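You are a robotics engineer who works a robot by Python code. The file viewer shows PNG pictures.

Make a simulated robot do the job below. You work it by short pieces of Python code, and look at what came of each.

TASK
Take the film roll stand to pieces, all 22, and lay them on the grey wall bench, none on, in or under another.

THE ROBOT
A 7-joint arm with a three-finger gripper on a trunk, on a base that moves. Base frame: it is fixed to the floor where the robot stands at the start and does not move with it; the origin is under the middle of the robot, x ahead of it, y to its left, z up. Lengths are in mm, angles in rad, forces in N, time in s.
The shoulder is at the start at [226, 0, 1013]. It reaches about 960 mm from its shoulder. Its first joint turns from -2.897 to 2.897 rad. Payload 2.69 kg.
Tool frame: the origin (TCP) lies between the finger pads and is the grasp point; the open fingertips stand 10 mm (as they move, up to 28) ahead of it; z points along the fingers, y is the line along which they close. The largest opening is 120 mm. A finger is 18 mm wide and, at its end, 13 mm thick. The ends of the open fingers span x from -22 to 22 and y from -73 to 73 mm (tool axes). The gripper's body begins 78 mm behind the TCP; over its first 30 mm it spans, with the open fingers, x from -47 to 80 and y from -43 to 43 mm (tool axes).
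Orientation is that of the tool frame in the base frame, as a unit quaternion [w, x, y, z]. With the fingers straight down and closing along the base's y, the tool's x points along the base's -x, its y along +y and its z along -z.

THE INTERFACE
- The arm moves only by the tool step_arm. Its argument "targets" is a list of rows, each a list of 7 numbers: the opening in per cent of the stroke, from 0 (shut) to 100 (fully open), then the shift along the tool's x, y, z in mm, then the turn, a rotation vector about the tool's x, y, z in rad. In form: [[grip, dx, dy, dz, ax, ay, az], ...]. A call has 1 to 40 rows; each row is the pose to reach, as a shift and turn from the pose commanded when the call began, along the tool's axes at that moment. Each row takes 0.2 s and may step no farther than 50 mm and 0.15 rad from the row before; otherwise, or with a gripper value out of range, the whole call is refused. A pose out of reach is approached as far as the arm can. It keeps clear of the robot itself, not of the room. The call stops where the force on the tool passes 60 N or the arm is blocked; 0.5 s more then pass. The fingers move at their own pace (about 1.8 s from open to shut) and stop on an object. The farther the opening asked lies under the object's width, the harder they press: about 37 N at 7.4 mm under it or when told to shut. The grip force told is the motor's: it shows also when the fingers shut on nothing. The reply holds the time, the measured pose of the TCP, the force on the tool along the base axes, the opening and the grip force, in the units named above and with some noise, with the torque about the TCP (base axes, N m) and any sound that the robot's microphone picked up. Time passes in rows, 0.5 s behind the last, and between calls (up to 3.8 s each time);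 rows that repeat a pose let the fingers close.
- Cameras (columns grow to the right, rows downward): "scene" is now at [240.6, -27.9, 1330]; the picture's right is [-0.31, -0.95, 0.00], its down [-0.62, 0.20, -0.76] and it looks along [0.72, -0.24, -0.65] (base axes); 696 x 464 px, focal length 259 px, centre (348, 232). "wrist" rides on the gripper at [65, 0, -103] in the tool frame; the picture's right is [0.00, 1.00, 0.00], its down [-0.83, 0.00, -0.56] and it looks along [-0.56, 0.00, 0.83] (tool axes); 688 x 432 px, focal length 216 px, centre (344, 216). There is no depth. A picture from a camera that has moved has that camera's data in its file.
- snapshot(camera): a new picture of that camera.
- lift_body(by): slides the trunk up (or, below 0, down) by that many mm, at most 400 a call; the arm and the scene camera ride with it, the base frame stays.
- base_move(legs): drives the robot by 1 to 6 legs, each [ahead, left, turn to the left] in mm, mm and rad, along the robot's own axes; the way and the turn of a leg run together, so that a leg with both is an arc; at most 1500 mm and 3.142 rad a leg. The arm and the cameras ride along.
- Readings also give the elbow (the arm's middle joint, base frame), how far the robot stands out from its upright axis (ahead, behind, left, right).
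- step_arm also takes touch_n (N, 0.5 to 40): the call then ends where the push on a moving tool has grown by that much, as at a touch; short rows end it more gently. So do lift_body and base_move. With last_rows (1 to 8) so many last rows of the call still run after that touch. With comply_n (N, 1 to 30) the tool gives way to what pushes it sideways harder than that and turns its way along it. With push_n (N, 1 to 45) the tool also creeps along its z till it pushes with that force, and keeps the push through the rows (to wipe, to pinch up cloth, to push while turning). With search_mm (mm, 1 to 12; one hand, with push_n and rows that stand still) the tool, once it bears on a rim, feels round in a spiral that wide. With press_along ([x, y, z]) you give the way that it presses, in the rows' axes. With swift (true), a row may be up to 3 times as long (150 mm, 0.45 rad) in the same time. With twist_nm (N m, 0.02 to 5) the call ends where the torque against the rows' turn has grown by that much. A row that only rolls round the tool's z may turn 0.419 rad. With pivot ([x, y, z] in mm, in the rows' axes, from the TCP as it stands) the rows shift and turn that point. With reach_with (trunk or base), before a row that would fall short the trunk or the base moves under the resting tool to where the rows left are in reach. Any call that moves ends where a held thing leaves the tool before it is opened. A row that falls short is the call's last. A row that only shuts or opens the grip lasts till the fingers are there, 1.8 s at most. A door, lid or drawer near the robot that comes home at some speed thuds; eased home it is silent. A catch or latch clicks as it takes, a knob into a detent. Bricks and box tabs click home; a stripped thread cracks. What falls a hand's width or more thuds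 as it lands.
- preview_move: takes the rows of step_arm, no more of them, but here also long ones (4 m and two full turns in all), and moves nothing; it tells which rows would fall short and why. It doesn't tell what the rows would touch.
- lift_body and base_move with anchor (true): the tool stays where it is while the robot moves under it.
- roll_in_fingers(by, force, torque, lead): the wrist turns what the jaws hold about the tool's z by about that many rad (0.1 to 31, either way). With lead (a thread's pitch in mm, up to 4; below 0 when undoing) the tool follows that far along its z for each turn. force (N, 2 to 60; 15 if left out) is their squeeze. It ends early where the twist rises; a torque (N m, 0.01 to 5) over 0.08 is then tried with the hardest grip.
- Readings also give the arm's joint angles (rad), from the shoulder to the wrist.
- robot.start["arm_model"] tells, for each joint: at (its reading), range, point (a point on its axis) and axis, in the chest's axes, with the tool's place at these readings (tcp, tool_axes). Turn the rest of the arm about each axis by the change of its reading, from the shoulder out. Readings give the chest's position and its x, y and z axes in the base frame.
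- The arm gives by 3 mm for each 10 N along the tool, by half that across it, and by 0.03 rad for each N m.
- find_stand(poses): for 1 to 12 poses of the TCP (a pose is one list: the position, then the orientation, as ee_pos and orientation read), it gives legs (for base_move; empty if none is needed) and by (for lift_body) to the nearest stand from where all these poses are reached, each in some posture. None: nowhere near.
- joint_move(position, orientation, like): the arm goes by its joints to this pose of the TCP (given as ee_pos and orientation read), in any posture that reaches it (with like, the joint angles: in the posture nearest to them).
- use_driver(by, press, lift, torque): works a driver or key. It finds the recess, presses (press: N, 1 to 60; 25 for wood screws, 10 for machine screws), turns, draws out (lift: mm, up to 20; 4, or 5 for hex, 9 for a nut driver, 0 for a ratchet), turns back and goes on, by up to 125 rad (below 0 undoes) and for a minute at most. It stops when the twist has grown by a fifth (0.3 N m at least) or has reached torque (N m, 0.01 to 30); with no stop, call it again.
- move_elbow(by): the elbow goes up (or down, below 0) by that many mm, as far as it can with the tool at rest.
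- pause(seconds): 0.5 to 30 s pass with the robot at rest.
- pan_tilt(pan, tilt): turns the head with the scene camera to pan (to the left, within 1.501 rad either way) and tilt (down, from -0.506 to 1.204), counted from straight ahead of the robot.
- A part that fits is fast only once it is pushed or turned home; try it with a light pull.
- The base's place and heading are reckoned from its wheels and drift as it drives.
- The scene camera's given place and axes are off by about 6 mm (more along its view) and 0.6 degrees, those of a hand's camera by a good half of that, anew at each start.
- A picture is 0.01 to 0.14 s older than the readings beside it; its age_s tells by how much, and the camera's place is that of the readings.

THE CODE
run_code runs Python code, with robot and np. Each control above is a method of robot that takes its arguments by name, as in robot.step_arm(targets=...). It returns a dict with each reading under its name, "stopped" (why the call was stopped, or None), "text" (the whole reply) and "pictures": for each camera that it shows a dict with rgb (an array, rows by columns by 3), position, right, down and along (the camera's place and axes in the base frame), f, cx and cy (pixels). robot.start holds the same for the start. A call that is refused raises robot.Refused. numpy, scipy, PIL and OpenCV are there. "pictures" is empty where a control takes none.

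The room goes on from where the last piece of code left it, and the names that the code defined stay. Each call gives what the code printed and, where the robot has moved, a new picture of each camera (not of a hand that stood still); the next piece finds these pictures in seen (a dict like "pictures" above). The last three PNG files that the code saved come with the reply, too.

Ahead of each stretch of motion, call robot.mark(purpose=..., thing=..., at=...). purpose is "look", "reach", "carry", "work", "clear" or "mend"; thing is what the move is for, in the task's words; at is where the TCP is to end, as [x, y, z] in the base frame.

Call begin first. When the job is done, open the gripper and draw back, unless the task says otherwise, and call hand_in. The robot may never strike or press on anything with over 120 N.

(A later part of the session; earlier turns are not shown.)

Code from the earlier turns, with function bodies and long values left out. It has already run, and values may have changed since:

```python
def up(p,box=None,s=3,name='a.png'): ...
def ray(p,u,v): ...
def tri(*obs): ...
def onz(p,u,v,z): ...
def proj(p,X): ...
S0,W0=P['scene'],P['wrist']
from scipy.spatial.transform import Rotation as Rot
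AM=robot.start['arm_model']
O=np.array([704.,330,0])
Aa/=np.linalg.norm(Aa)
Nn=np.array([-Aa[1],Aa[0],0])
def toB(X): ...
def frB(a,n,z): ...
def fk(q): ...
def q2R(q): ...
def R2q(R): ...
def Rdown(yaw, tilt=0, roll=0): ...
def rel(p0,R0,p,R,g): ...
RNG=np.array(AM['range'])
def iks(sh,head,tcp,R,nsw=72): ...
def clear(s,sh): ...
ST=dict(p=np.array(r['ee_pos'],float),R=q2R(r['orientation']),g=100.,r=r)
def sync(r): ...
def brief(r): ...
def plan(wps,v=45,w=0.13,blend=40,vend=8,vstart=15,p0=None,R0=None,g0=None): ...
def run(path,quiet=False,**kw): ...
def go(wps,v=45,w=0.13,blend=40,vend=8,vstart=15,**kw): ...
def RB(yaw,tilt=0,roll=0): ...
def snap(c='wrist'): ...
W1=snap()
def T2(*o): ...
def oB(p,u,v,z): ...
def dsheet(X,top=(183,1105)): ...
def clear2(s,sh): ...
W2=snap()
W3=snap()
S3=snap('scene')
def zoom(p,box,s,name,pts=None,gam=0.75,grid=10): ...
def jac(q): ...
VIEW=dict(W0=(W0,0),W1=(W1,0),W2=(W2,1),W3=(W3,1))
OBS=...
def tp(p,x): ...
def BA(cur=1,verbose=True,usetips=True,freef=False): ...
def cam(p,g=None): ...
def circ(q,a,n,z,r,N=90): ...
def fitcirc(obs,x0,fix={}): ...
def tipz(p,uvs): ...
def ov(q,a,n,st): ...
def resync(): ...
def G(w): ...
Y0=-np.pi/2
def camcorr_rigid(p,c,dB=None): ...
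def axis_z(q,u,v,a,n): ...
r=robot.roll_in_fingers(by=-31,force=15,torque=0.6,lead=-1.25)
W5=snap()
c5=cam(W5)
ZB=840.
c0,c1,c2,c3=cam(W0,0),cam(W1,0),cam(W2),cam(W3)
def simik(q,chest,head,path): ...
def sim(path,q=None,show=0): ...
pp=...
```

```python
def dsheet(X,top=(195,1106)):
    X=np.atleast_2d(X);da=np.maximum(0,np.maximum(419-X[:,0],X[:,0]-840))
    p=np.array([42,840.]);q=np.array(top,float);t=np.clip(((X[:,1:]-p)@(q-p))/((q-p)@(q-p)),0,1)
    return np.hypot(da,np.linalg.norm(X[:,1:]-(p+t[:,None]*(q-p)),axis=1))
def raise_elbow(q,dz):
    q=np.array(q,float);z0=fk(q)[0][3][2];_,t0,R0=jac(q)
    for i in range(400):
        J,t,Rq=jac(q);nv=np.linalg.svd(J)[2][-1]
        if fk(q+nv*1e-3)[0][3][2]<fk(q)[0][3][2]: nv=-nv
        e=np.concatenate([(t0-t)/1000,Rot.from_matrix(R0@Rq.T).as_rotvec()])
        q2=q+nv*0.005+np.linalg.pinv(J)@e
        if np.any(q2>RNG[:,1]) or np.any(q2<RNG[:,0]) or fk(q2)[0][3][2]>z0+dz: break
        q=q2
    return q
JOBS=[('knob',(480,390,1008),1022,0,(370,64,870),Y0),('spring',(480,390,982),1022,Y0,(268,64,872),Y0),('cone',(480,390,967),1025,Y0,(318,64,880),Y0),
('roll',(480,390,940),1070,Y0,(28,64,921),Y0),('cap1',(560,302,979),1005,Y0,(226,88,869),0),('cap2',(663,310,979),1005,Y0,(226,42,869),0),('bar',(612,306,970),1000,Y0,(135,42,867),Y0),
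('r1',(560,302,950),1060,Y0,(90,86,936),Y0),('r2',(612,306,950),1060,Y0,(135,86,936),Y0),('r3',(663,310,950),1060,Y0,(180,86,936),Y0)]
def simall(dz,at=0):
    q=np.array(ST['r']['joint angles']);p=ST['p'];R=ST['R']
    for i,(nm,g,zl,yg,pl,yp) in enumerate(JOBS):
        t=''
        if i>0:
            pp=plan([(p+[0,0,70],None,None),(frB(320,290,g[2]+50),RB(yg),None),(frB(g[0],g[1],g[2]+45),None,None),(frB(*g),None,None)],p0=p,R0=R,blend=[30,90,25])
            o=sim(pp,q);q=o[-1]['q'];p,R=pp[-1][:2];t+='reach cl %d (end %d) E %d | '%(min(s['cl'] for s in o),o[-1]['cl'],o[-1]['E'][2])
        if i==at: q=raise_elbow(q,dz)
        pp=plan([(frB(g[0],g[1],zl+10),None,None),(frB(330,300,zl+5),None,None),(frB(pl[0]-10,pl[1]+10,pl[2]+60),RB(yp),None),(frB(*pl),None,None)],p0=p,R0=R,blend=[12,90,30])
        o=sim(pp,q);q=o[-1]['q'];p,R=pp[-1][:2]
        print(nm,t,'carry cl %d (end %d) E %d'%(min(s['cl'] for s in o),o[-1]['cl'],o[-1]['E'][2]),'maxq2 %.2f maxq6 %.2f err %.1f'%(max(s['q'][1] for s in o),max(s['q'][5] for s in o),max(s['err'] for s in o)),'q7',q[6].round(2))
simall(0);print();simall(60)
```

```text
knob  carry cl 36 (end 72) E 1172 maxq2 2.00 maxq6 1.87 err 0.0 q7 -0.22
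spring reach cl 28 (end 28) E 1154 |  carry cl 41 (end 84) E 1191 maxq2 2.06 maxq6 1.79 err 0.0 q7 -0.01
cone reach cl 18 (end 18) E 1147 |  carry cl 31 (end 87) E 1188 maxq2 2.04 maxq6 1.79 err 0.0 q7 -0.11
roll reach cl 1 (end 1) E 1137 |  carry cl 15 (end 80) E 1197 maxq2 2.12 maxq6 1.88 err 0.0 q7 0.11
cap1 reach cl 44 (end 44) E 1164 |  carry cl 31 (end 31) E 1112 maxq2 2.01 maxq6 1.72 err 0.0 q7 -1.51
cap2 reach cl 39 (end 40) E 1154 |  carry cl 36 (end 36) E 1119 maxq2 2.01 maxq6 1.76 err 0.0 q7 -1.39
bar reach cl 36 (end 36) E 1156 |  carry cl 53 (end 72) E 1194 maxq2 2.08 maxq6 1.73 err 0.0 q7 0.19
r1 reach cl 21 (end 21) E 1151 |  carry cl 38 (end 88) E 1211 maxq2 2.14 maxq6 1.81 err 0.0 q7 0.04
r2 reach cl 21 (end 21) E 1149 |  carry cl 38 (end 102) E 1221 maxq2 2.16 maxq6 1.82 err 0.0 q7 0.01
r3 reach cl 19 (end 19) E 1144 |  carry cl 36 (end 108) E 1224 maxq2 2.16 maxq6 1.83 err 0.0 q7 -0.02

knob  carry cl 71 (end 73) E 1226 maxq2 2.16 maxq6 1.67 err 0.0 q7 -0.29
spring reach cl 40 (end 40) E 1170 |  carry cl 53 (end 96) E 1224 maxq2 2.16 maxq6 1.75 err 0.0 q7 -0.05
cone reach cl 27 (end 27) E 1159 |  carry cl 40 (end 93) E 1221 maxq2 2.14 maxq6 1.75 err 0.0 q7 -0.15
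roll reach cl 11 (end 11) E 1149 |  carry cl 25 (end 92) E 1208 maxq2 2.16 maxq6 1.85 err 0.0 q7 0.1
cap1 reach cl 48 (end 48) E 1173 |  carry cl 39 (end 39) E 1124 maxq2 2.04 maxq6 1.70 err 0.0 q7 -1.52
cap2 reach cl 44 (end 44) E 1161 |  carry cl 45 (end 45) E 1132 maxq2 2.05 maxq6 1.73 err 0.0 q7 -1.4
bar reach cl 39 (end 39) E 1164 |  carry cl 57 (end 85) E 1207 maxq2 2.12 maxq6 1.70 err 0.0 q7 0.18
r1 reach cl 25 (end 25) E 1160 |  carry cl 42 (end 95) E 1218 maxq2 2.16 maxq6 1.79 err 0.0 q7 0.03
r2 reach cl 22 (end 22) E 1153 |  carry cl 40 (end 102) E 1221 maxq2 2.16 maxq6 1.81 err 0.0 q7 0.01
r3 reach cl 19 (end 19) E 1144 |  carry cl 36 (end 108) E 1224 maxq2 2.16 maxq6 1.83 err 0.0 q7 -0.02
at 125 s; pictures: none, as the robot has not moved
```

```python
def gos(wps,mincl=15,show=0,**kw):
    pk={k:kw.pop(k) for k in ('v','w','blend','vend','vstart') if k in kw}
    pp=plan(wps,**pk);o=sim(pp,show=show)
    cl=min(s['cl'] for s in o);er=max(s['err'] for s in o)
    print('rows',len(pp),'min clearance',int(cl),'end',int(o[-1]['cl']),'ik err',round(er,1),'pred elbow',o[-1]['E'])
    if cl<mincl or er>2: raise RuntimeError('clearance')
    return run(pp,**kw)
def touchdown(dist=16,step=2.0,n=3):
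    k=int(np.ceil(dist/step));pp=[(ST['p']-np.array([0,0,step*(i+1)]),ST['R'],ST['g']) for i in range(k)]
    return run(pp,touch_n=n)
ST['g']=G(26)
robot.mark(purpose="carry",thing="left black knob",at=list(frB(370,64,871)))
r=gos([(frB(480,390.5,1032),None,None),(frB(330,300,1025),RB(-0.5),None),(frB(345,80,935),RB(Y0),None),(frB(370,64,915),None,None),(frB(370,64,884),None,None)],blend=[10,90,30,15],w=0.145)
W6=snap();c6=cam(W6);S6=snap('scene')
zoom(c6,(200,60,500,300),4,'a.png',ov(c6,370,64,[(840,19)]),grid=20);zoom(S6,(250,250,420,400),6,'b.png')
```

```text
rows 16 min clearance 36 end 78 ik err 0.0 pred elbow [ 711.5  -45.6 1166. ]
t 128.6 B [370.1  62.2 882.6] z-axis [-0.005  0.004 -1.   ] yaw -1.57 F [0.0, -0.1, -0.6] T [0.01, -0.02, -0.02] w 36.0 gf 36.6 elb [ 719.3  -41.  1141.6] q [1.41, 1.857, -1.4, 2.398, -1.248, 1.473, -0.197] trunk 1.0  
   > joints allow a turn about the tool's z of: [0.873, -2.793]
   err [-1.7  0.5 -1.4] [ 0.0061  0.0017 -0.0008]
at 129 s; pictures: scene, wrist, a.png, b.png
```

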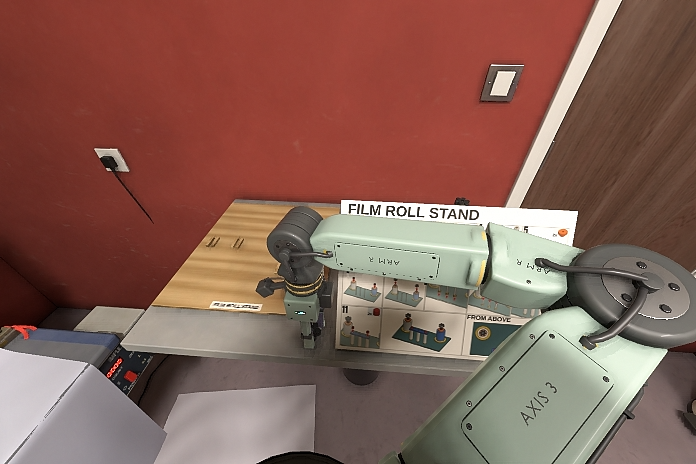

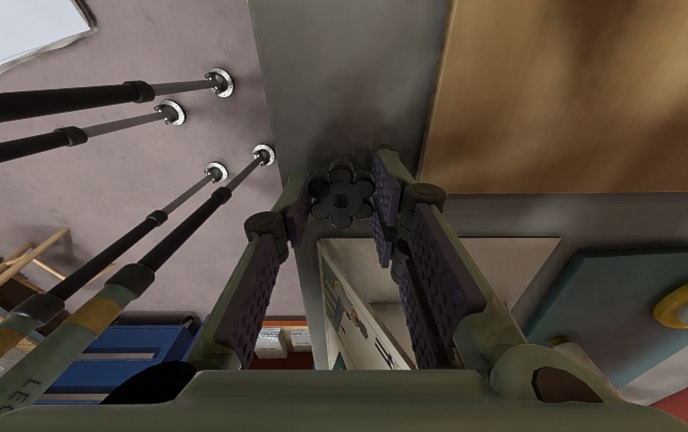

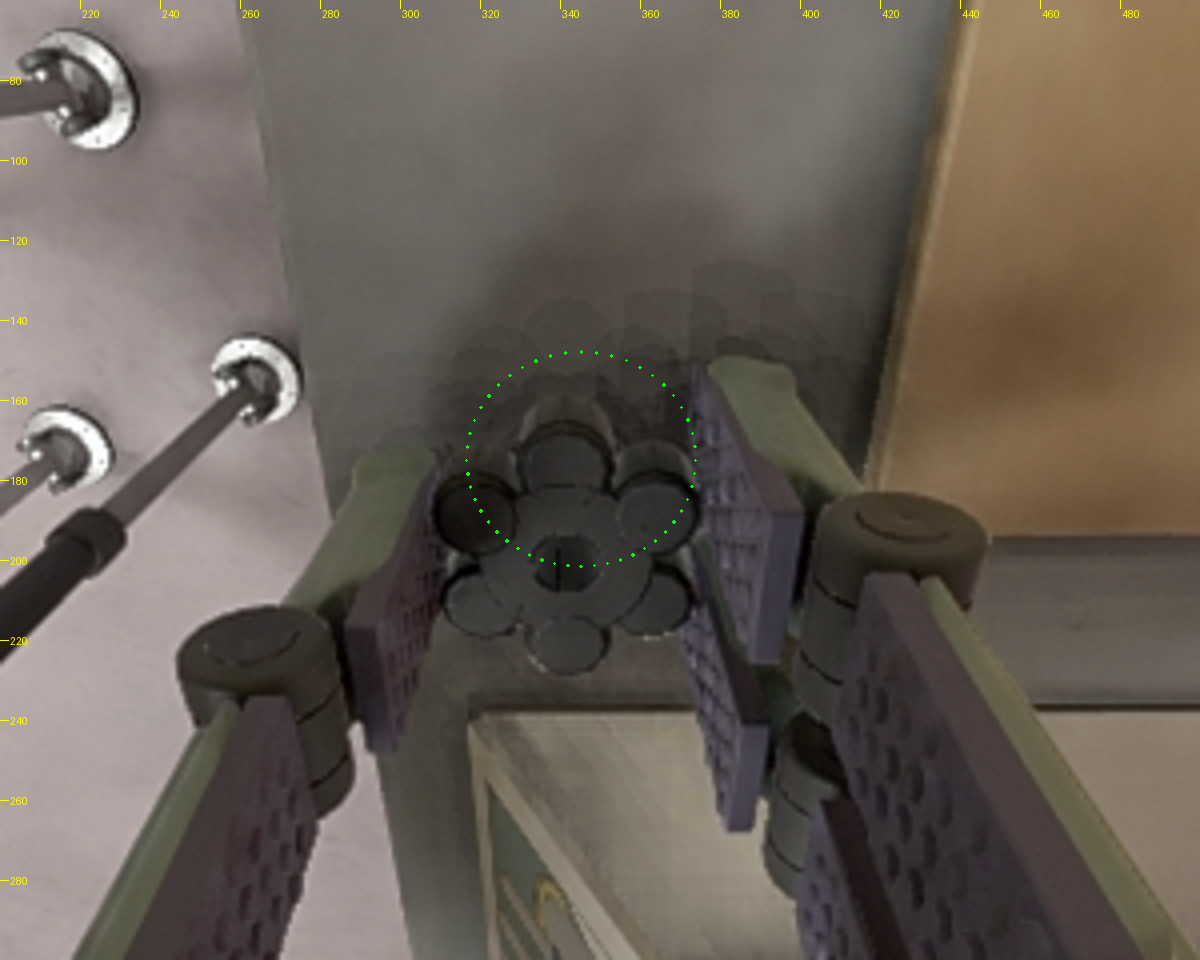

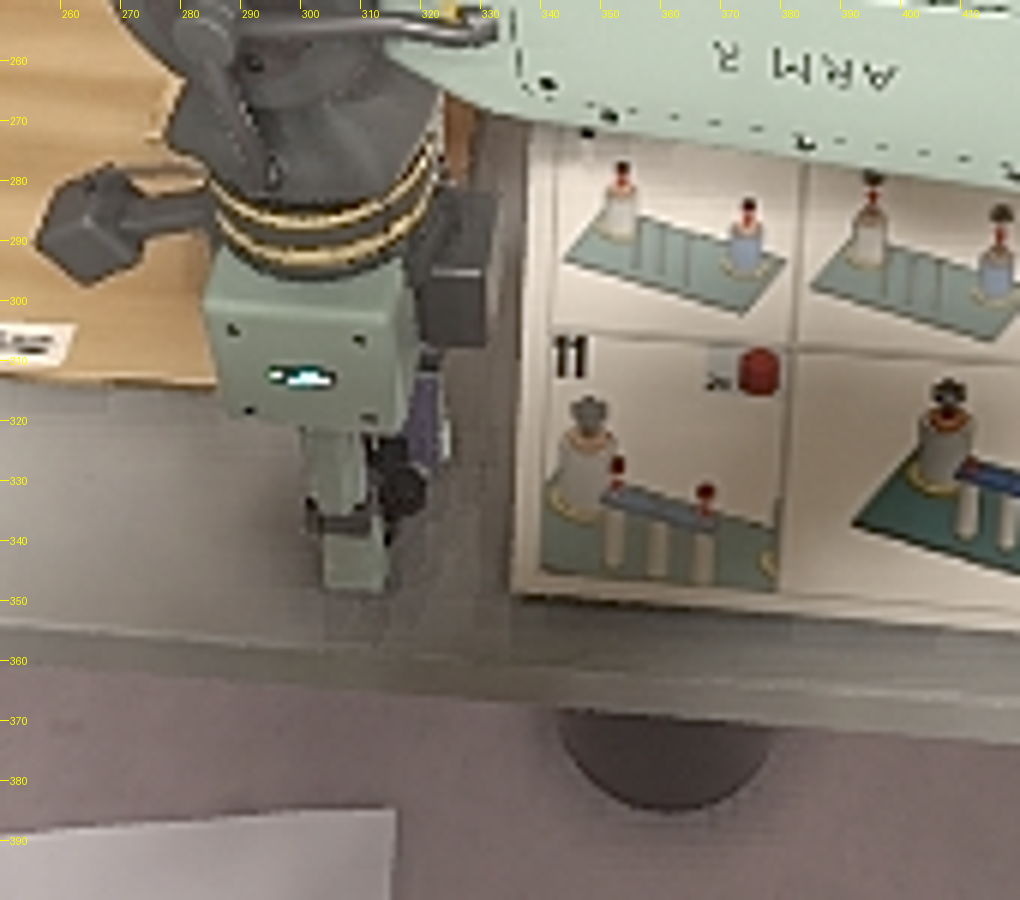

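```python
r=touchdown(22,2.0,3)
```

```text
t 130.8 B [372.4  61.9 869.3] z-axis [-0.005  0.004 -1.   ] yaw -1.57 F [0.6, 0.9, 1.0] T [0.01, 0.03, 0.0] w 36.0 gf 37.2 elb [ 716.4  -35.8 1135.9] q [1.403, 1.845, -1.44, 2.405, -1.285, 1.454, -0.192] trunk 2.0 STOP stopped in row 9: the force on the tool changed by as much as was asked; the commanded pose now lies on the row's line, as far along as the tool got
   > joints allow a turn about the tool's z of: [1.047, -2.793]
   > stopped in row 9: the force on the tool changed by as much as was asked; the commanded pose now lies on the row's line, as far along as the tool got
at 131 s; pictures: scene, wrist
```

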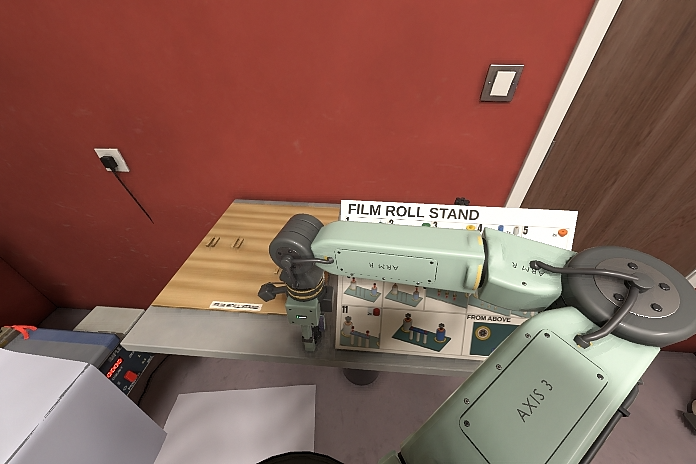

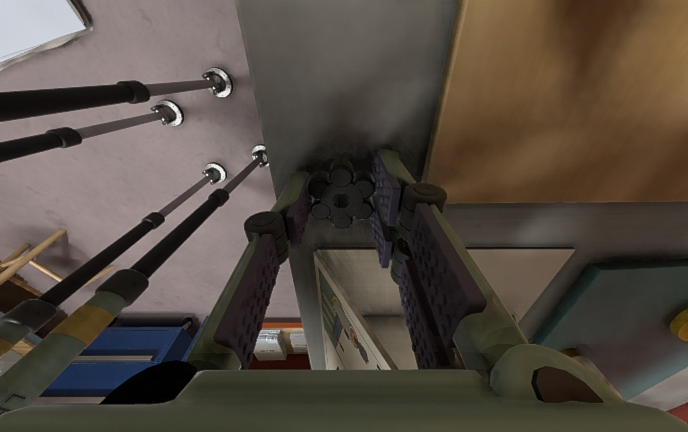

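```python
def tipZ(w): return float(np.interp(w,[0,20,36,51,70,90,120],[27,27.8,27.7,26.8,24.5,20,10]))
def handpts(w):
    h=w/2;tz=tipZ(w);P_=[]
    for s,xs in ((1,np.linspace(-22,22,7)),(-1,np.linspace(-9,9,3))):
        for x in xs:
            for z,t in ((tz,11),(tz-10,13),(tz-25,15),(tz-38,20),(tz-48,24),(tz-58,22)):
                P_+= [(x,s*h,z),(x,s*(h+t),z)]
            for f in (0.33,0.66): P_.append((x,s*((h+22)*(1-f)+43*f),(tz-58)*(1-f)-78*f))
    for z in (-78,-105,-140):
        yy=43 if z>-100 else 52
        for x in np.linspace(-47,47,6):
            for y in np.linspace(-yy,yy,6): P_.append((x,y,z))
    for z in (-85,-110,-135):
        for x in (60,80,100):
            for y in (-25,0,25): P_.append((x,y,z))
    for z in (-110,-140,-170):
        for y in (-30,0,30): P_.append((-62,y,z))
    for z in np.arange(-160,-300,-25):
        for t in np.linspace(0,2*np.pi,12,endpoint=False): P_.append((56*np.cos(t),56*np.sin(t),z))
    return np.array(P_,float)
CYL={'spindleL':(480.3,390,29,939),'rodL':(480.3,390,9,976),'spindleR':(728,409.5,29,990),'r1':(561,301,12,965),'r2':(613,305.5,12,952),'r3':(664,310,12,965)}
WALL=596
MB=np.array([Aa,Nn,[0,0,1]])
def handclear(path,skip=()):
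    best={}
    for p,R,g in path:
        X=(p+handpts(max(g*1.2,ST.get('hold',0)))@R.T-O)@MB.T
        d={'sheet':dsheet(X).min(),'wall':WALL-X[:,1].max()}
        for ra in (505,755):
            t=np.clip((X[:,2]-843)/(1050-843),0,1);ne=225+(165-225)*t
            d['rib%d'%ra]=np.sqrt((X[:,0]-ra)**2+np.maximum(0,X[:,1]-ne)**2+np.maximum(0,X[:,2]-1050)**2).min()
        for k,(a,n,r_,zt) in CYL.items():
            if k in skip: continue
            dr=np.hypot(X[:,0]-a,X[:,1]-n)-r_;dz=X[:,2]-zt
            d[k]=np.where((dr<0)&(dz<0),np.maximum(dr,dz),np.hypot(np.maximum(dr,0),np.maximum(dz,0))).min()
        for k,v in d.items(): best[k]=min(best.get(k,1e9),v)
    return best
def gos(wps,mincl=15,show=0,pre=[],skip=(),minh=4,dry=False,**kw):
    pk={k:kw.pop(k) for k in ('v','w','blend','vend','vstart') if k in kw}
    pp=pre+plan(wps,g0=pre[-1][2] if pre else None,**pk);o=sim(pp,show=show)
    cl=min(s['cl'] for s in o);er=max(s['err'] for s in o);hc=handclear(pp,skip)
    print('rows',len(pp),'min arm clearance',int(cl),'end',int(o[-1]['cl']),'ik err',round(er,1),'pred elbow',o[-1]['E'],{k:int(v) for k,v in hc.items() if v<30})
    if dry: return pp
    if cl<mincl or er>2 or min(hc.values())<minh: raise RuntimeError('clearance')
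    MOV.append((ST['r']['joint angles'],ST['r']['chest position'],pp));r=run(pp,**kw);MOV[-1]+=(r['joint angles'],);return r
MOV=[]
def grow(w): return [(ST['p'].copy(),ST['R'].copy(),G(w))]
SL=np.array([480.3,390.])
robot.mark(purpose="clear",thing="left black knob",at=list(frB(365,64,920)))
ST['hold']=0
r=run(grow(48),quiet=True)
robot.mark(purpose="reach",thing="left spring",at=list(frB(*SL,985)))
r=gos([(frB(372,62,905),RB(Y0),None),(frB(325,110,965),None,None),(frB(335,300,1030),None,G(36)),(frB(440,385,1035),None,G(32)),(frB(*SL,1022),None,G(32))],blend=[12,40,70,25])
CYL['knobL']=(372,62,19,859)
W7=snap();c7=cam(W7);S7=snap('scene')
zoom(c7,(280,110,410,240),9,'a.png',ov(c7,*SL,[(948,21),(939,29),(972,9)]));zoom(S7,(250,250,420,400),6,'b.png')
```

```text
rows 14 min arm clearance 44 end 44 ik err 0.0 pred elbow [ 589.1   59.  1160.4] {'sheet': 9, 'rodL': 19}
t 134.8 B [ 478.8  392.4 1022.8] z-axis [ 0.005  0.003 -1.   ] yaw -1.572 F [0.8, -0.5, 0.2] T [0.02, 0.01, -0.02] w 32.9 gf 0.1 elb [ 589.7   61.6 1154.2] q [0.93, 1.904, -1.477, 0.925, -1.353, 1.836, -1.154] trunk 2.0  
   > joints allow a turn about the tool's z of: [4.189, -1.745]
   err [2.7 0.5 0.8] [-0.0034  0.005   0.0008]
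at 135 s; pictures: scene, wrist, a.png, b.png
```

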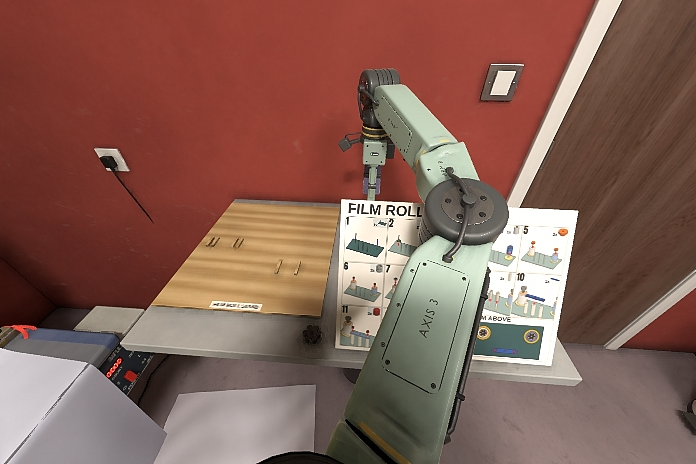

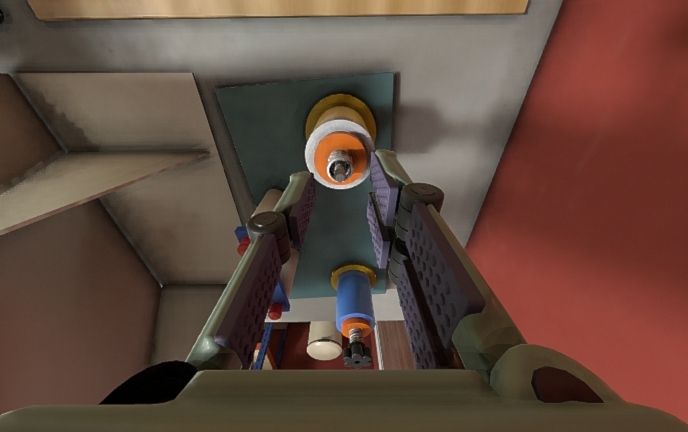

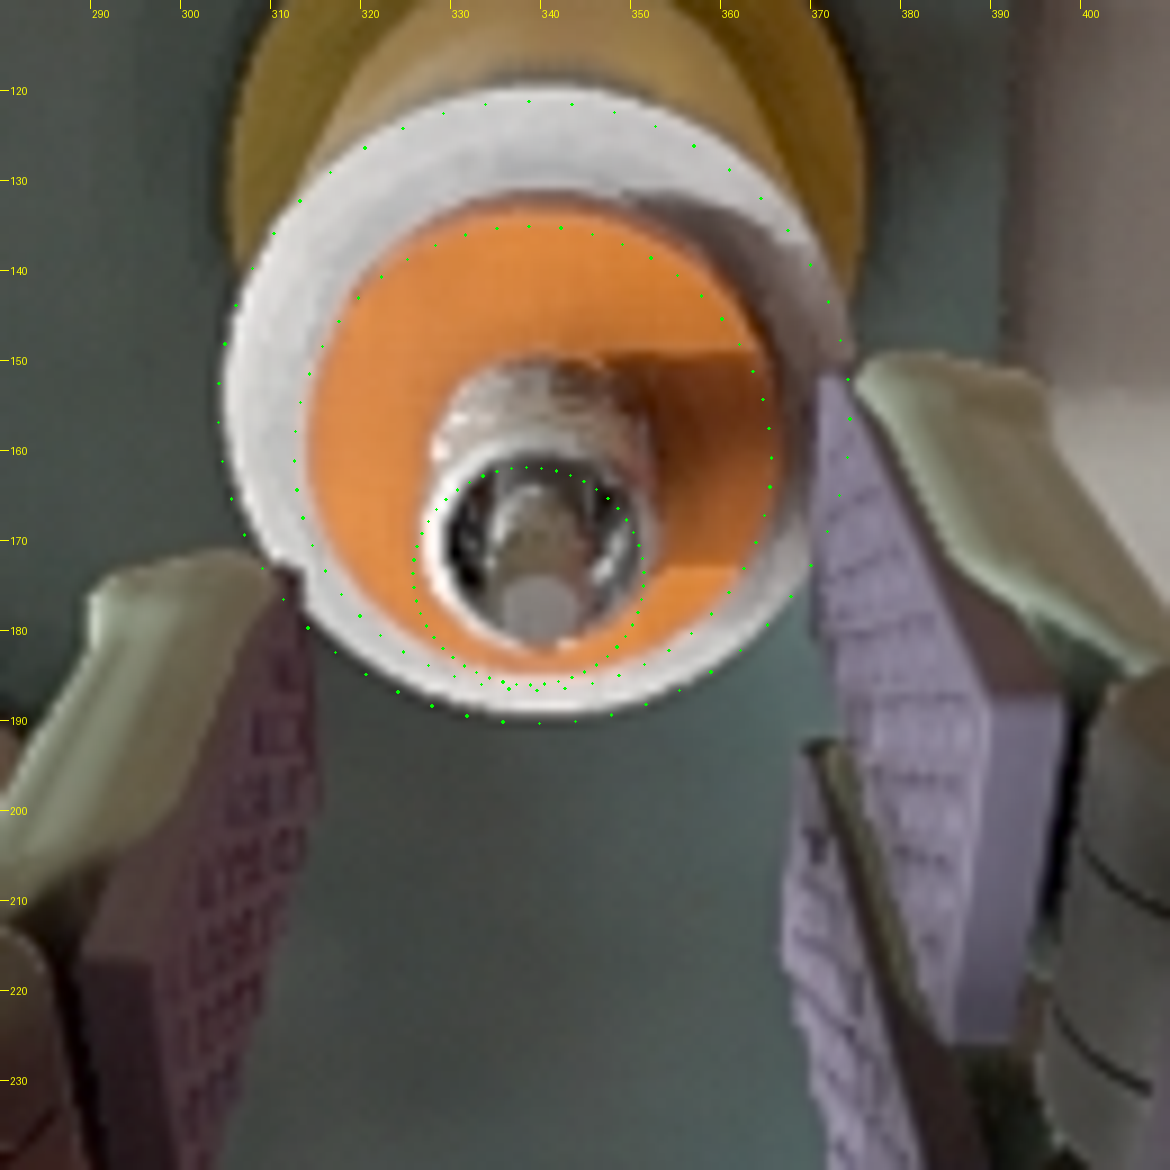

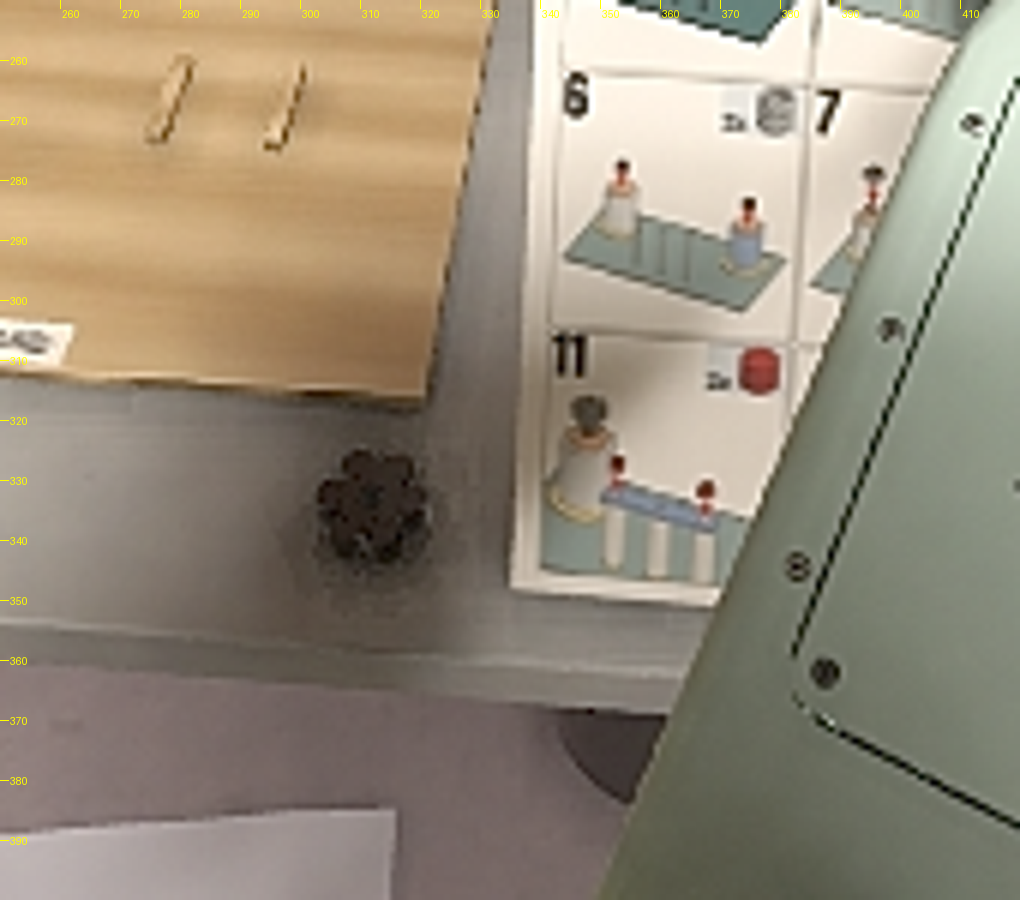

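```python
x,_=fitcirc([(c7,339.5,119.5),(c7,304.8,153),(c7,339.5,189.3),(c7,372,140)],[480,390,939,29],dict(r=29));print('roll',x)
x2,_=fitcirc([(c7,339.5,132.5),(c7,314,159),(c7,339.5,184.8),(c7,366.4,159)],[480,390,948,21],dict(a=x[0]));print('cone',x2)
print('spring top',axis_z(c7,339.6,171,x[0],x[1]),'rod top',axis_z(c7,340,178,x[0],x[1]))
sync(ST['r'])
CYL.pop('rodL');CYL['rodL']=(480.3,390,4,979)
pp=gos([(frB(x[0],x[1],1005),RB(Y0),G(30)),(frB(x[0],x[1],981),None,G(30))],blend=10,dry=True)
```

```text
roll [479.1 390.6 939.3  29. ]
cone [479.1 390.8 946.3  21.1]
spring top 968.6 rod top 981.0
rows 3 min arm clearance 12 end 12 ik err 0.0 pred elbow [ 603.7   61.  1135. ] {'spindleL': 14, 'rodL': 10}
at 135 s; pictures: none, as the robot has not moved
```

```python
SL=np.array([479.3,390.5])
r=robot.move_elbow(by=65);brief(r);sync(r)
r=gos([(frB(*SL,1005),RB(Y0),G(30)),(frB(*SL,980),None,G(30))],blend=10)
r=run(grow(13))
W8=snap();c8=cam(W8)
zoom(c8,(280,130,410,260),8,'a.png',ov(c8,*SL,[(946.3,21),(968.6,9)]))
```

```text
t 136.0 B [ 478.8  392.1 1023. ] z-axis [ 0.004  0.001 -1.   ] yaw -1.572 F [-0.8, -0.5, 0.5] T [0.02, 0.02, 0.01] w 32.9 gf 0.1 elb [ 560.8   40.6 1219.2] q [0.883, 2.149, -2.005, 0.925, -0.864, 1.613, -1.265] trunk 2.0  
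rows 3 min arm clearance 68 end 68 ik err 0.0 pred elbow [ 574.4   41.6 1208.2] {'spindleL': 13, 'rodL': 10}
t 137.0 B [478.3 387.6 980.5] z-axis [-0.004 -0.005 -1.   ] yaw -1.569 F [0.1, -0.8, -0.8] T [-0.01, -0.04, 0.0] w 29.5 gf 0.0 elb [ 588.7   47.9 1190.8] q [0.951, 2.039, -1.848, 1.035, -1.038, 1.595, -1.171] trunk 2.0  
   > joints allow a turn about the tool's z of: [4.189, -1.92]
   err [-2.3  1.9  0.5] [ 0.0017 -0.0061 -0.0019]
t 138.2 B [478.2 387.6 980.4] z-axis [-0.004 -0.005 -1.   ] yaw -1.569 F [-0.1, 0.2, 1.3] T [0.03, 0.04, 0.0] w 18.3 gf 21.9 elb [ 588.7   47.9 1190.8] q [0.951, 2.039, -1.85, 1.035, -1.038, 1.595, -1.171] trunk 2.0  
   > mean force: [-0.15, 0.18, 0.17]
   > joints allow a turn about the tool's z of: [4.189, -1.92]
   err [-2.3  2.   0.4] [ 0.0017 -0.0061 -0.0019]
at 138 s; pictures: scene, wrist, a.png
```

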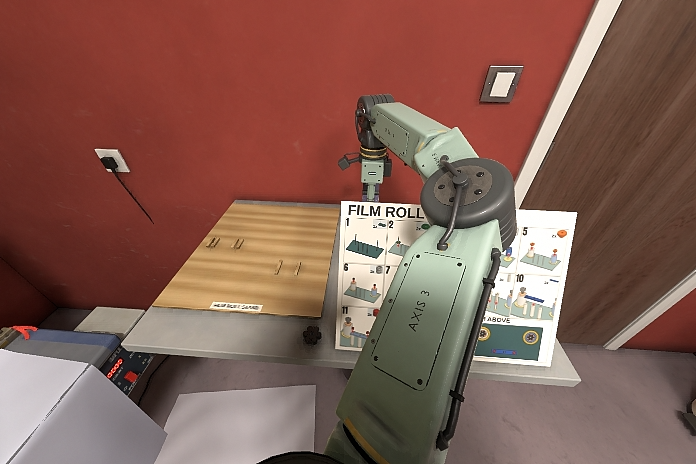

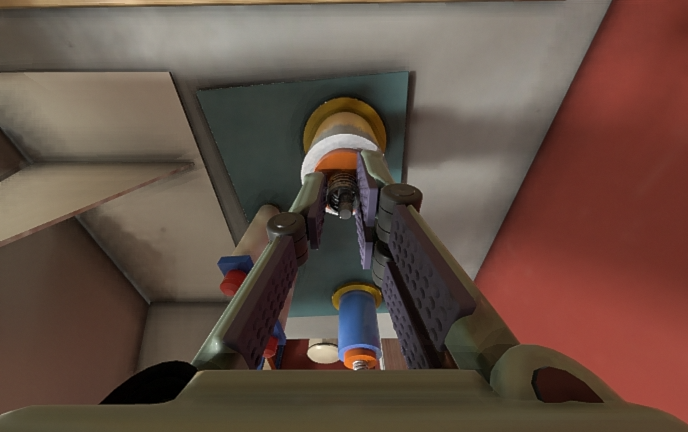

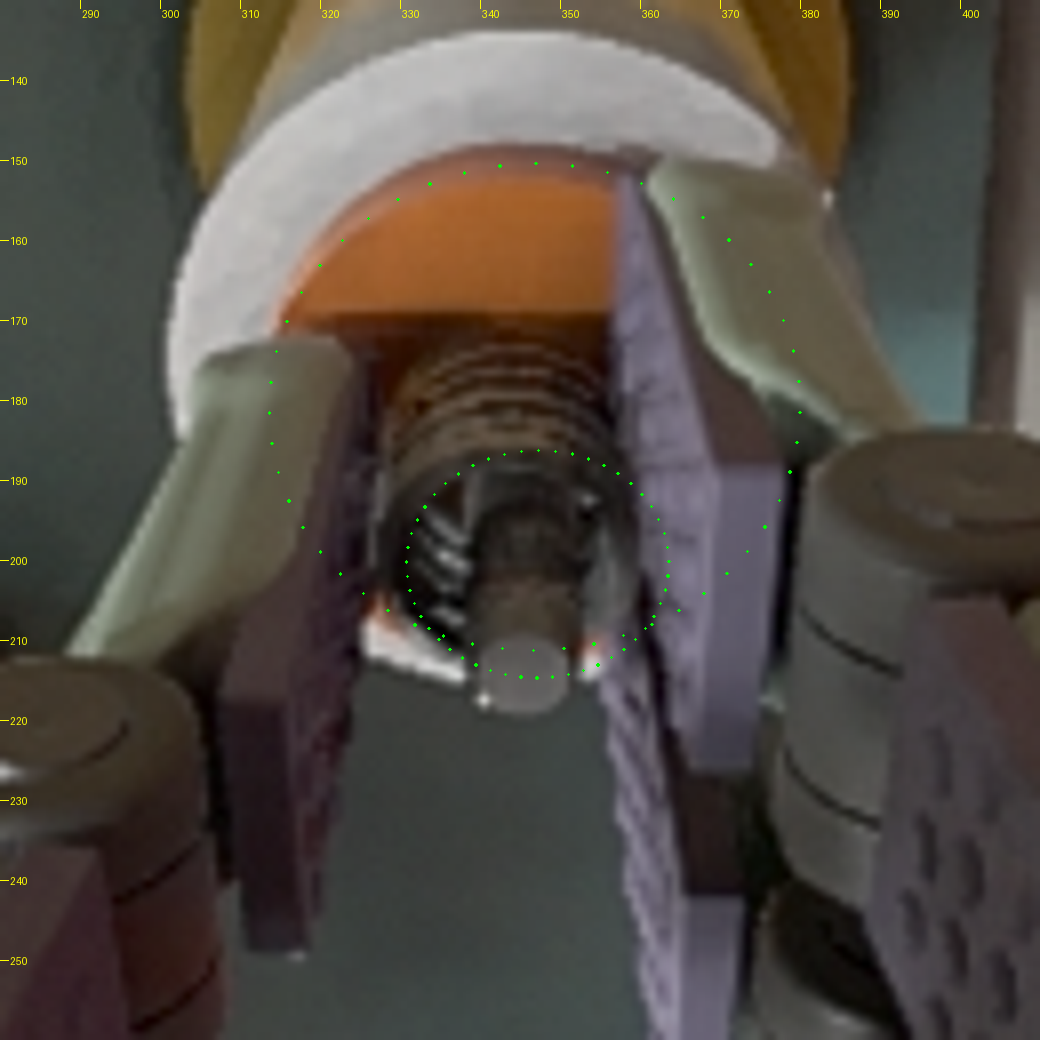

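```python
def blendsync(k=0.5):
    r=ST['r'];ST['p']=ST['p']+k*(np.array(r['ee_pos'])-ST['p'])
    ST['R']=ST['R']@Rot.from_rotvec(k*Rot.from_matrix(ST['R'].T@q2R(r['orientation'])).as_rotvec()).as_matrix()
def touchdown(dist=16,step=2.0,n=3):
    k=int(np.ceil(dist/step));p0,R0=ST['p'].copy(),ST['R'].copy();pp=[(p0-np.array([0,0,step*(i+1)]),R0,ST['g']) for i in range(k)]
    r=run(pp,touch_n=n)
    if r['stopped']: ST['p']=np.array([p0[0],p0[1],r['ee_pos'][2]]);ST['R']=R0
    return r
blendsync(0.7);ST['hold']=18
robot.mark(purpose="carry",thing="left spring",at=list(frB(268,64,874)))
r=gos([(frB(479,389.5,1036),RB(Y0),None),(frB(330,300,1030),None,None),(frB(268,75,935),None,None),(frB(268,64,883),None,None)],blend=[9,90,30],v=[22,45,45,45],skip=('rodL',))
blendsync();W9=snap();c9=cam(W9)
zoom(c9,(260,110,430,260),7,'a.png',ov(c9,268,64,[(840,9)]))
```

```text
rows 16 min arm clearance 67 end 101 ik err 0.0 pred elbow [ 608.3   11.5 1229.2] {}
t 141.9 B [268.6  65.  884.9] z-axis [ 0.001 -0.002 -1.   ] yaw -1.57 F [-0.4, 0.5, 0.4] T [0.01, 0.0, -0.03] w 18.3 gf 21.6 elb [ 628.9   41.  1148.7] q [1.058, 1.881, -1.447, 2.279, -1.258, 1.461, 0.03] trunk 2.0  
   > joints allow a turn about the tool's z of: [2.967, -3.142]
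   err [ 0.7 -0.9  1.9] [-0.0017 -0.0011 -0.0008]
at 142 s; pictures: scene, wrist, a.png
```

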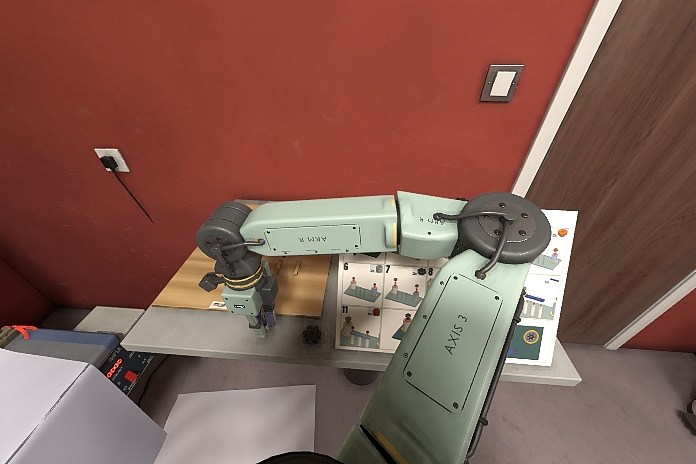

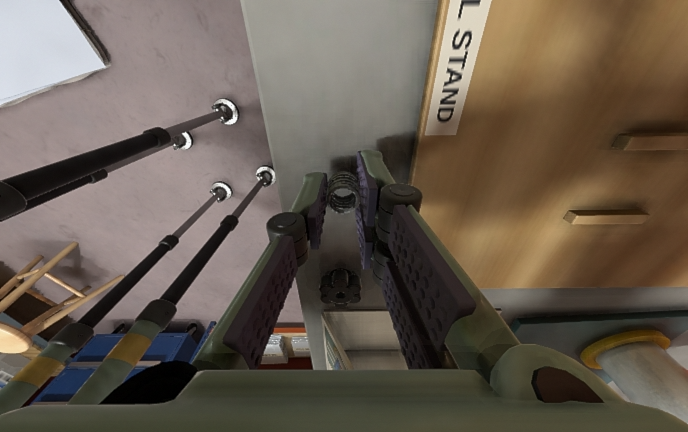

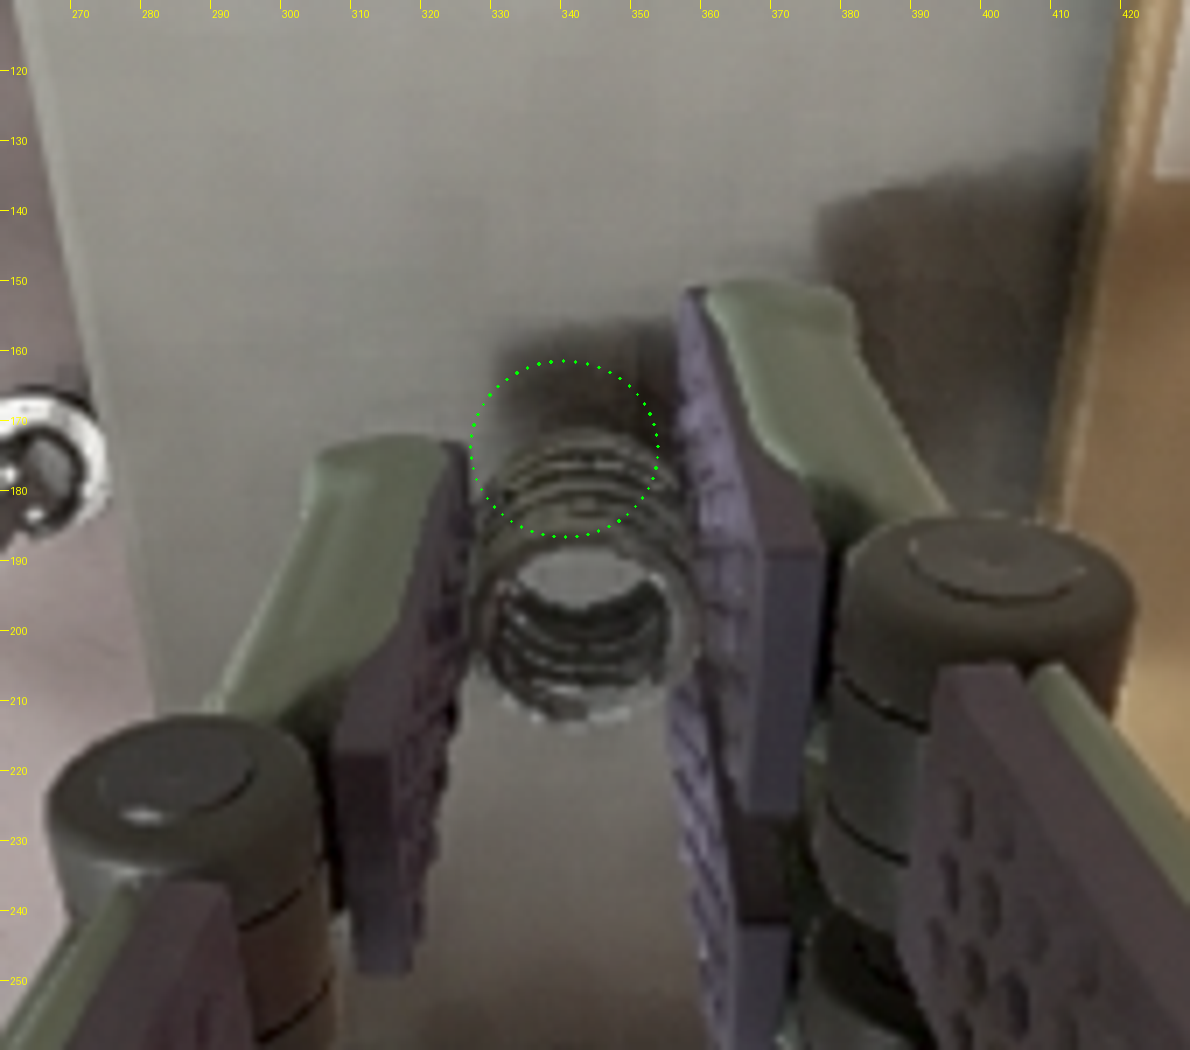

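```python
qF=list(r['joint angles'])
r=touchdown(20,2.0,2.5)
ch=np.array([213.6,11,1035.5])
D=[(np.array(m[0]),np.array(m[1]),m[2],np.array(m[3])) for m in MOV]
def mk(q0,q1,wps=None,**kw):
    _,_,t,R_=fk(q0);_,_,t1,R1=fk(q1)
    w=(wps or [])+[(t1+ch,R1,0)]
    return (np.array(q0),ch,plan(w,p0=t+ch,R0=R_,g0=0,**kw),np.array(q1))
D.append(mk([0.51,2.026,-1.478,0.677,-1.34,1.977,-1.182],[0.831,1.976,-1.457,0.833,-1.332,1.92,-1.126]))
D.append(mk([0.831,1.976,-1.457,0.833,-1.332,1.92,-1.126],[0.955,1.864,-1.484,0.986,-1.368,1.803,-1.124]))
D.append(mk([0.944,1.852,-1.426,0.969,-1.419,1.841,-2.621],[1.41,1.857,-1.4,2.398,-1.248,1.473,-0.197],[(frB(480,390.5,1032),None,None),(frB(330,300,1025),RB(-0.5),None),(frB(345,80,935),RB(Y0),None),(frB(370,64,915),None,None)],blend=[10,90,30,15],w=0.145))
D.append(mk([1.41,1.857,-1.4,2.398,-1.248,1.473,-0.197],[1.403,1.845,-1.44,2.405,-1.285,1.454,-0.192],v=1.5,vend=1.5,vstart=1.5))
D.append(mk(qF,r['joint angles'],v=2,vend=2,vstart=2))
def simq(q,chest,path,grad,k):
    q=np.array(q,float)
    for p,R,g in path+[path[-1]]*0:
        for it in range(4):
            J,t,Rq=jac(q);e=np.concatenate([((p-chest)-t)/1000,Rot.from_matrix(R@Rq.T).as_rotvec()])*(0.5 if it<2 else 1)
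            Jp=np.linalg.pinv(J);q=q+Jp@e+(np.eye(7)-Jp@J)@grad(q)*k/4
    return q
mid=RNG.mean(1);hr=(RNG[:,1]-RNG[:,0])/2
H=dict(none=lambda q:0*q,mid=lambda q:(mid-q),midn=lambda q:(mid-q)/hr**2,start=lambda q:np.array(AM['at'])-q,zero=lambda q:-q,p4=lambda q:-((q-mid)/hr)**3/hr,p8=lambda q:-((q-mid)/hr)**7/hr)
for nm,gf in H.items():
    for k in ((0,) if nm=='none' else (0.05,0.15,0.4)):
        print(nm,k,[round(float(fk(simq(d[0],d[1],d[2],gf,k))[0][3][2]-fk(d[3])[0][3][2])) for d in D])
```

```text
t 144.0 B [268.9  65.3 870.7] z-axis [ 0.001 -0.002 -1.   ] yaw -1.57 F [0.1, 0.1, 0.6] T [0.03, -0.01, 0.02] w 18.3 gf 21.7 elb [ 627.7   46.8 1139.8] q [1.051, 1.861, -1.475, 2.288, -1.292, 1.454, 0.04] trunk 3.0 STOP stopped in row 8: the force on the tool changed by as much as was asked; the commanded pose now lies on the row's line, as far along as the tool got
   > joints allow a turn about the tool's z of: [2.967, -2.967]
   > stopped in row 8: the force on the tool changed by as much as was asked; the commanded pose now lies on the row's line, as far along as the tool got
none 0 [5, 21, 140, 0, 0, 22, 0, 3]
mid 0.05 [-3, 10, 49, -2, -1, -16, -10, 0]
mid 0.15 [-7, -9, -18, -4, -3, -48, -22, -4]
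mid 0.4 [-7, -39, -30, -5, -4, -59, -30, -8]
midn 0.05 [-1, 18, 105, -2, -2, -2, -13, -5]
midn 0.15 [-9, 13, 42, -5, -5, -38, -33, -20]
midn 0.4 [-21, 1, -51, -10, -11, -85, -67, -48]
start 0.05 [-8, 11, 52, -6, -6, -41, -31, -15]
start 0.15 [-22, -9, -46, -14, -16, -92, -71, -44]
start 0.4 [-31, -46, -89, -22, -28, -107, -111, -83]
zero 0.05 [-11, 8, 15, -4, -5, -59, -41, -21]
zero 0.15 [-20, -15, -85, -10, -11, -123, -90, -55]
zero 0.4 [-18, -50, -115, -13, -16, -153, -129, -91]
p4 0.05 [2, 18, 99, -1, 0, 9, -10, -5]
p4 0.15 [-3, 13, 35, -2, -1, -10, -24, -17]
p4 0.4 [-7, 2, -30, -3, -3, -33, -40, -35]
p8 0.05 [3, 19, 93, 1, 1, 17, -6, -2]
p8 0.15 [2, 15, 38, 1, 2, 6, -15, -10]
p8 0.4 [2, 6, -14, 3, 4, -14, -26, -23]
at 144 s; pictures: scene, wrist
```

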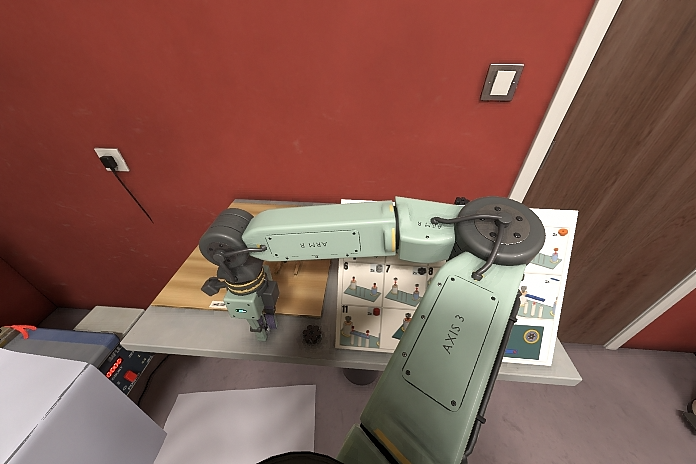

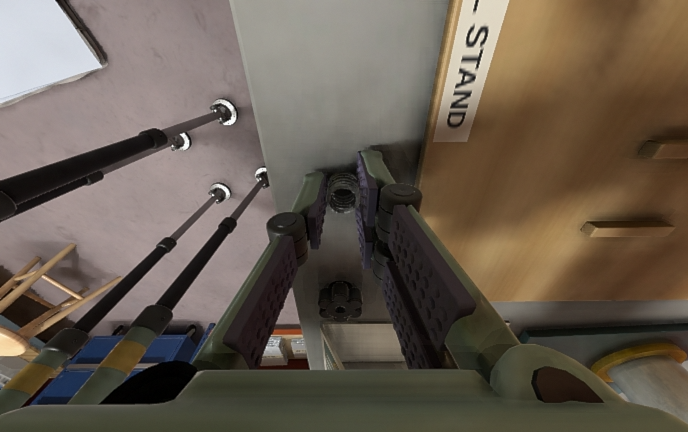

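```python
import itertools
def mg(m,kc=0):
    def f(q):
        return np.maximum(0,RNG[:,0]+m-q)-np.maximum(0,q-(RNG[:,1]-m))+kc*(mid-q)
    return f
res=[]
for m,k,kc in itertools.product((0.15,0.25,0.35,0.5),(0.3,1,2.5),(0,0.02,0.06)):
    e=[float(fk(simq(d[0],d[1],d[2],mg(m,kc),k))[0][3][2]-fk(d[3])[0][3][2]) for d in D];res.append((np.sqrt(np.mean(np.square(e))),m,k,kc,np.round(e)))
for x in sorted(res,key=lambda x:x[0])[:6]: print(x)
# pull in proportion to the motion
def simq2(q,chest,path,grad,k):
    q=np.array(q,float)
    for p,R,g in path:
        q0=q.copy()
        for it in range(4):
            J,t,Rq=jac(q);e=np.concatenate([((p-chest)-t)/1000,Rot.from_matrix(R@Rq.T).as_rotvec()])*(0.5 if it<2 else 1)
            Jp=np.linalg.pinv(J);d=Jp@e;q=q+d+(np.eye(7)-Jp@J)@grad(q)*k*np.linalg.norm(d)
    return q
for nm,gf in H.items():
    for k in (0.3,0.6,1.2):
        if nm!='none': print(nm,k,[round(float(fk(simq2(d[0],d[1],d[2],gf,k))[0][3][2]-fk(d[3])[0][3][2])) for d in D])
```

```text
(np.float64(4.979364369994227), 0.25, 1, 0.02, array([ 6.,  3., -2.,  7.,  8.,  4., -5.,  2.]))
(np.float64(6.601444512646489), 0.25, 1, 0, array([ 7.,  8.,  2.,  8.,  9.,  9., -0.,  3.]))
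(np.float64(7.041209278361862), 0.25, 1, 0.06, array([  5.,  -4., -10.,   5.,   6.,  -7., -12.,  -1.]))
(np.float64(7.35105467095098), 0.35, 0.3, 0.06, array([  1.,  11.,   4.,   2.,   3.,  -9., -11.,  -9.]))
(np.float64(8.255781615395117), 0.25, 2.5, 0, array([10., -9., -6., 11., 13.,  2., -0.,  3.]))
(np.float64(8.28320013046041), 0.35, 0.3, 0.02, array([ 2., 14., 12.,  3.,  4., -5., -9., -9.]))
mid 0.3 [-3, 18, 61, -1, -1, -23, -1, 3]
mid 0.6 [-6, 14, 14, -1, -1, -44, -1, 3]
mid 1.2 [-9, 8, -25, -3, -2, -60, -2, 2]
midn 0.3 [0, 20, 112, -1, -1, -6, -1, 3]
midn 0.6 [-5, 20, 84, -1, -1, -28, -1, 2]
midn 1.2 [-12, 18, 36, -2, -2, -60, -2, 2]
start 0.3 [-7, 18, 68, -2, -2, -52, -1, 2]
start 0.6 [-15, 15, 13, -5, -4, -87, -3, 1]
start 1.2 [-24, 9, -50, -9, -8, -108, -5, 0]
zero 0.3 [-11, 17, 34, -2, -2, -70, -2, 2]
zero 0.6 [-19, 14, -33, -4, -3, -111, -4, 1]
zero 1.2 [-22, 6, -92, -6, -6, -140, -7, -2]
p4 0.3 [2, 20, 106, 0, 0, 9, -1, 3]
p4 0.6 [-1, 20, 76, 0, 0, -1, -1, 2]
p4 1.2 [-4, 18, 31, -1, -1, -16, -2, 2]
p8 0.3 [3, 20, 101, 0, 0, 19, 0, 3]
p8 0.6 [2, 20, 73, 0, 0, 14, -1, 3]
p8 1.2 [1, 19, 35, 1, 1, 4, -1, 2]
at 144 s; pictures: none, as the robot has not moved
```

```python
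GR=mg(0.26,0.02)
def simik(q,chest,head,path):
    Rc=Rot.from_euler('z',head).as_matrix();q=np.array(q,float);out=[]
    for p,R,g in path:
        for it in range(6):
            J,t,Rq=jac(q);e=np.concatenate([(Rc.T@(p-chest)-t)/1000,Rot.from_matrix(Rc.T@R@Rq.T).as_rotvec()])*(0.5 if it<2 else 1)
            Jp=J.T@np.linalg.inv(J@J.T+1e-7*np.eye(6));q=q+Jp@e+((np.eye(7)-Jp@J)@GR(q)/4 if it<4 else 0)
            q=np.clip(q,RNG[:,0],RNG[:,1])
        pts,axs,t,Rq=fk(q);w=lambda x:toB(Rc@x+chest)
        s=dict(q=q.copy(),E=w(pts[3]),W=w(pts[5]),U=w(pts[1]+axs[2]*360),F=w(pts[5]-axs[4]*360),sh=w(pts[1]),err=np.linalg.norm(Rc@t+chest-p),tcp=toB(p))
        s['cl']=clear2(s,s['sh']);out.append(s)
    return out
robot.mark(purpose="clear",thing="left spring",at=list(frB(268,65,905)))
ST['hold']=0
r=run(grow(30),quiet=True)
robot.mark(purpose="reach",thing="left orange cone",at=list(frB(*SL,968)))
r=gos([(frB(269,65,908),RB(Y0),None),(frB(330,300,1020),None,G(54)),(frB(440,385,1025),None,None),(frB(*SL,1018),None,None)],blend=[14,80,25])
CYL['springL']=(269,65,9,860);blendsync()
W10=snap();c10=cam(W10);S10=snap('scene')
zoom(c10,(280,110,410,240),8,'a.png',ov(c10,*SL,[(948,21),(939,29),(981,3.5)]));zoom(S10,(230,280,350,380),7,'b.png')
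```

```text
rows 14 min arm clearance 42 end 42 ik err 0.0 pred elbow [ 589.8   59.3 1159.1] {'rodL': 25}
t 147.8 B [ 478.3  392.1 1018.9] z-axis [ 0.001  0.006 -1.   ] yaw -1.567 F [-0.7, -0.4, 0.7] T [0.0, 0.02, 0.02] w 53.6 gf 0.1 elb [ 590.    62.3 1153.7] q [0.93, 1.901, -1.482, 0.927, -1.349, 1.834, -1.154] trunk 3.0  
   > joints allow a turn about the tool's z of: [4.189, -1.745]
   err [1.9 0.3 0.9] [ 0.0011  0.0056 -0.0036]
at 148 s; pictures: scene, wrist, a.png, b.png
```

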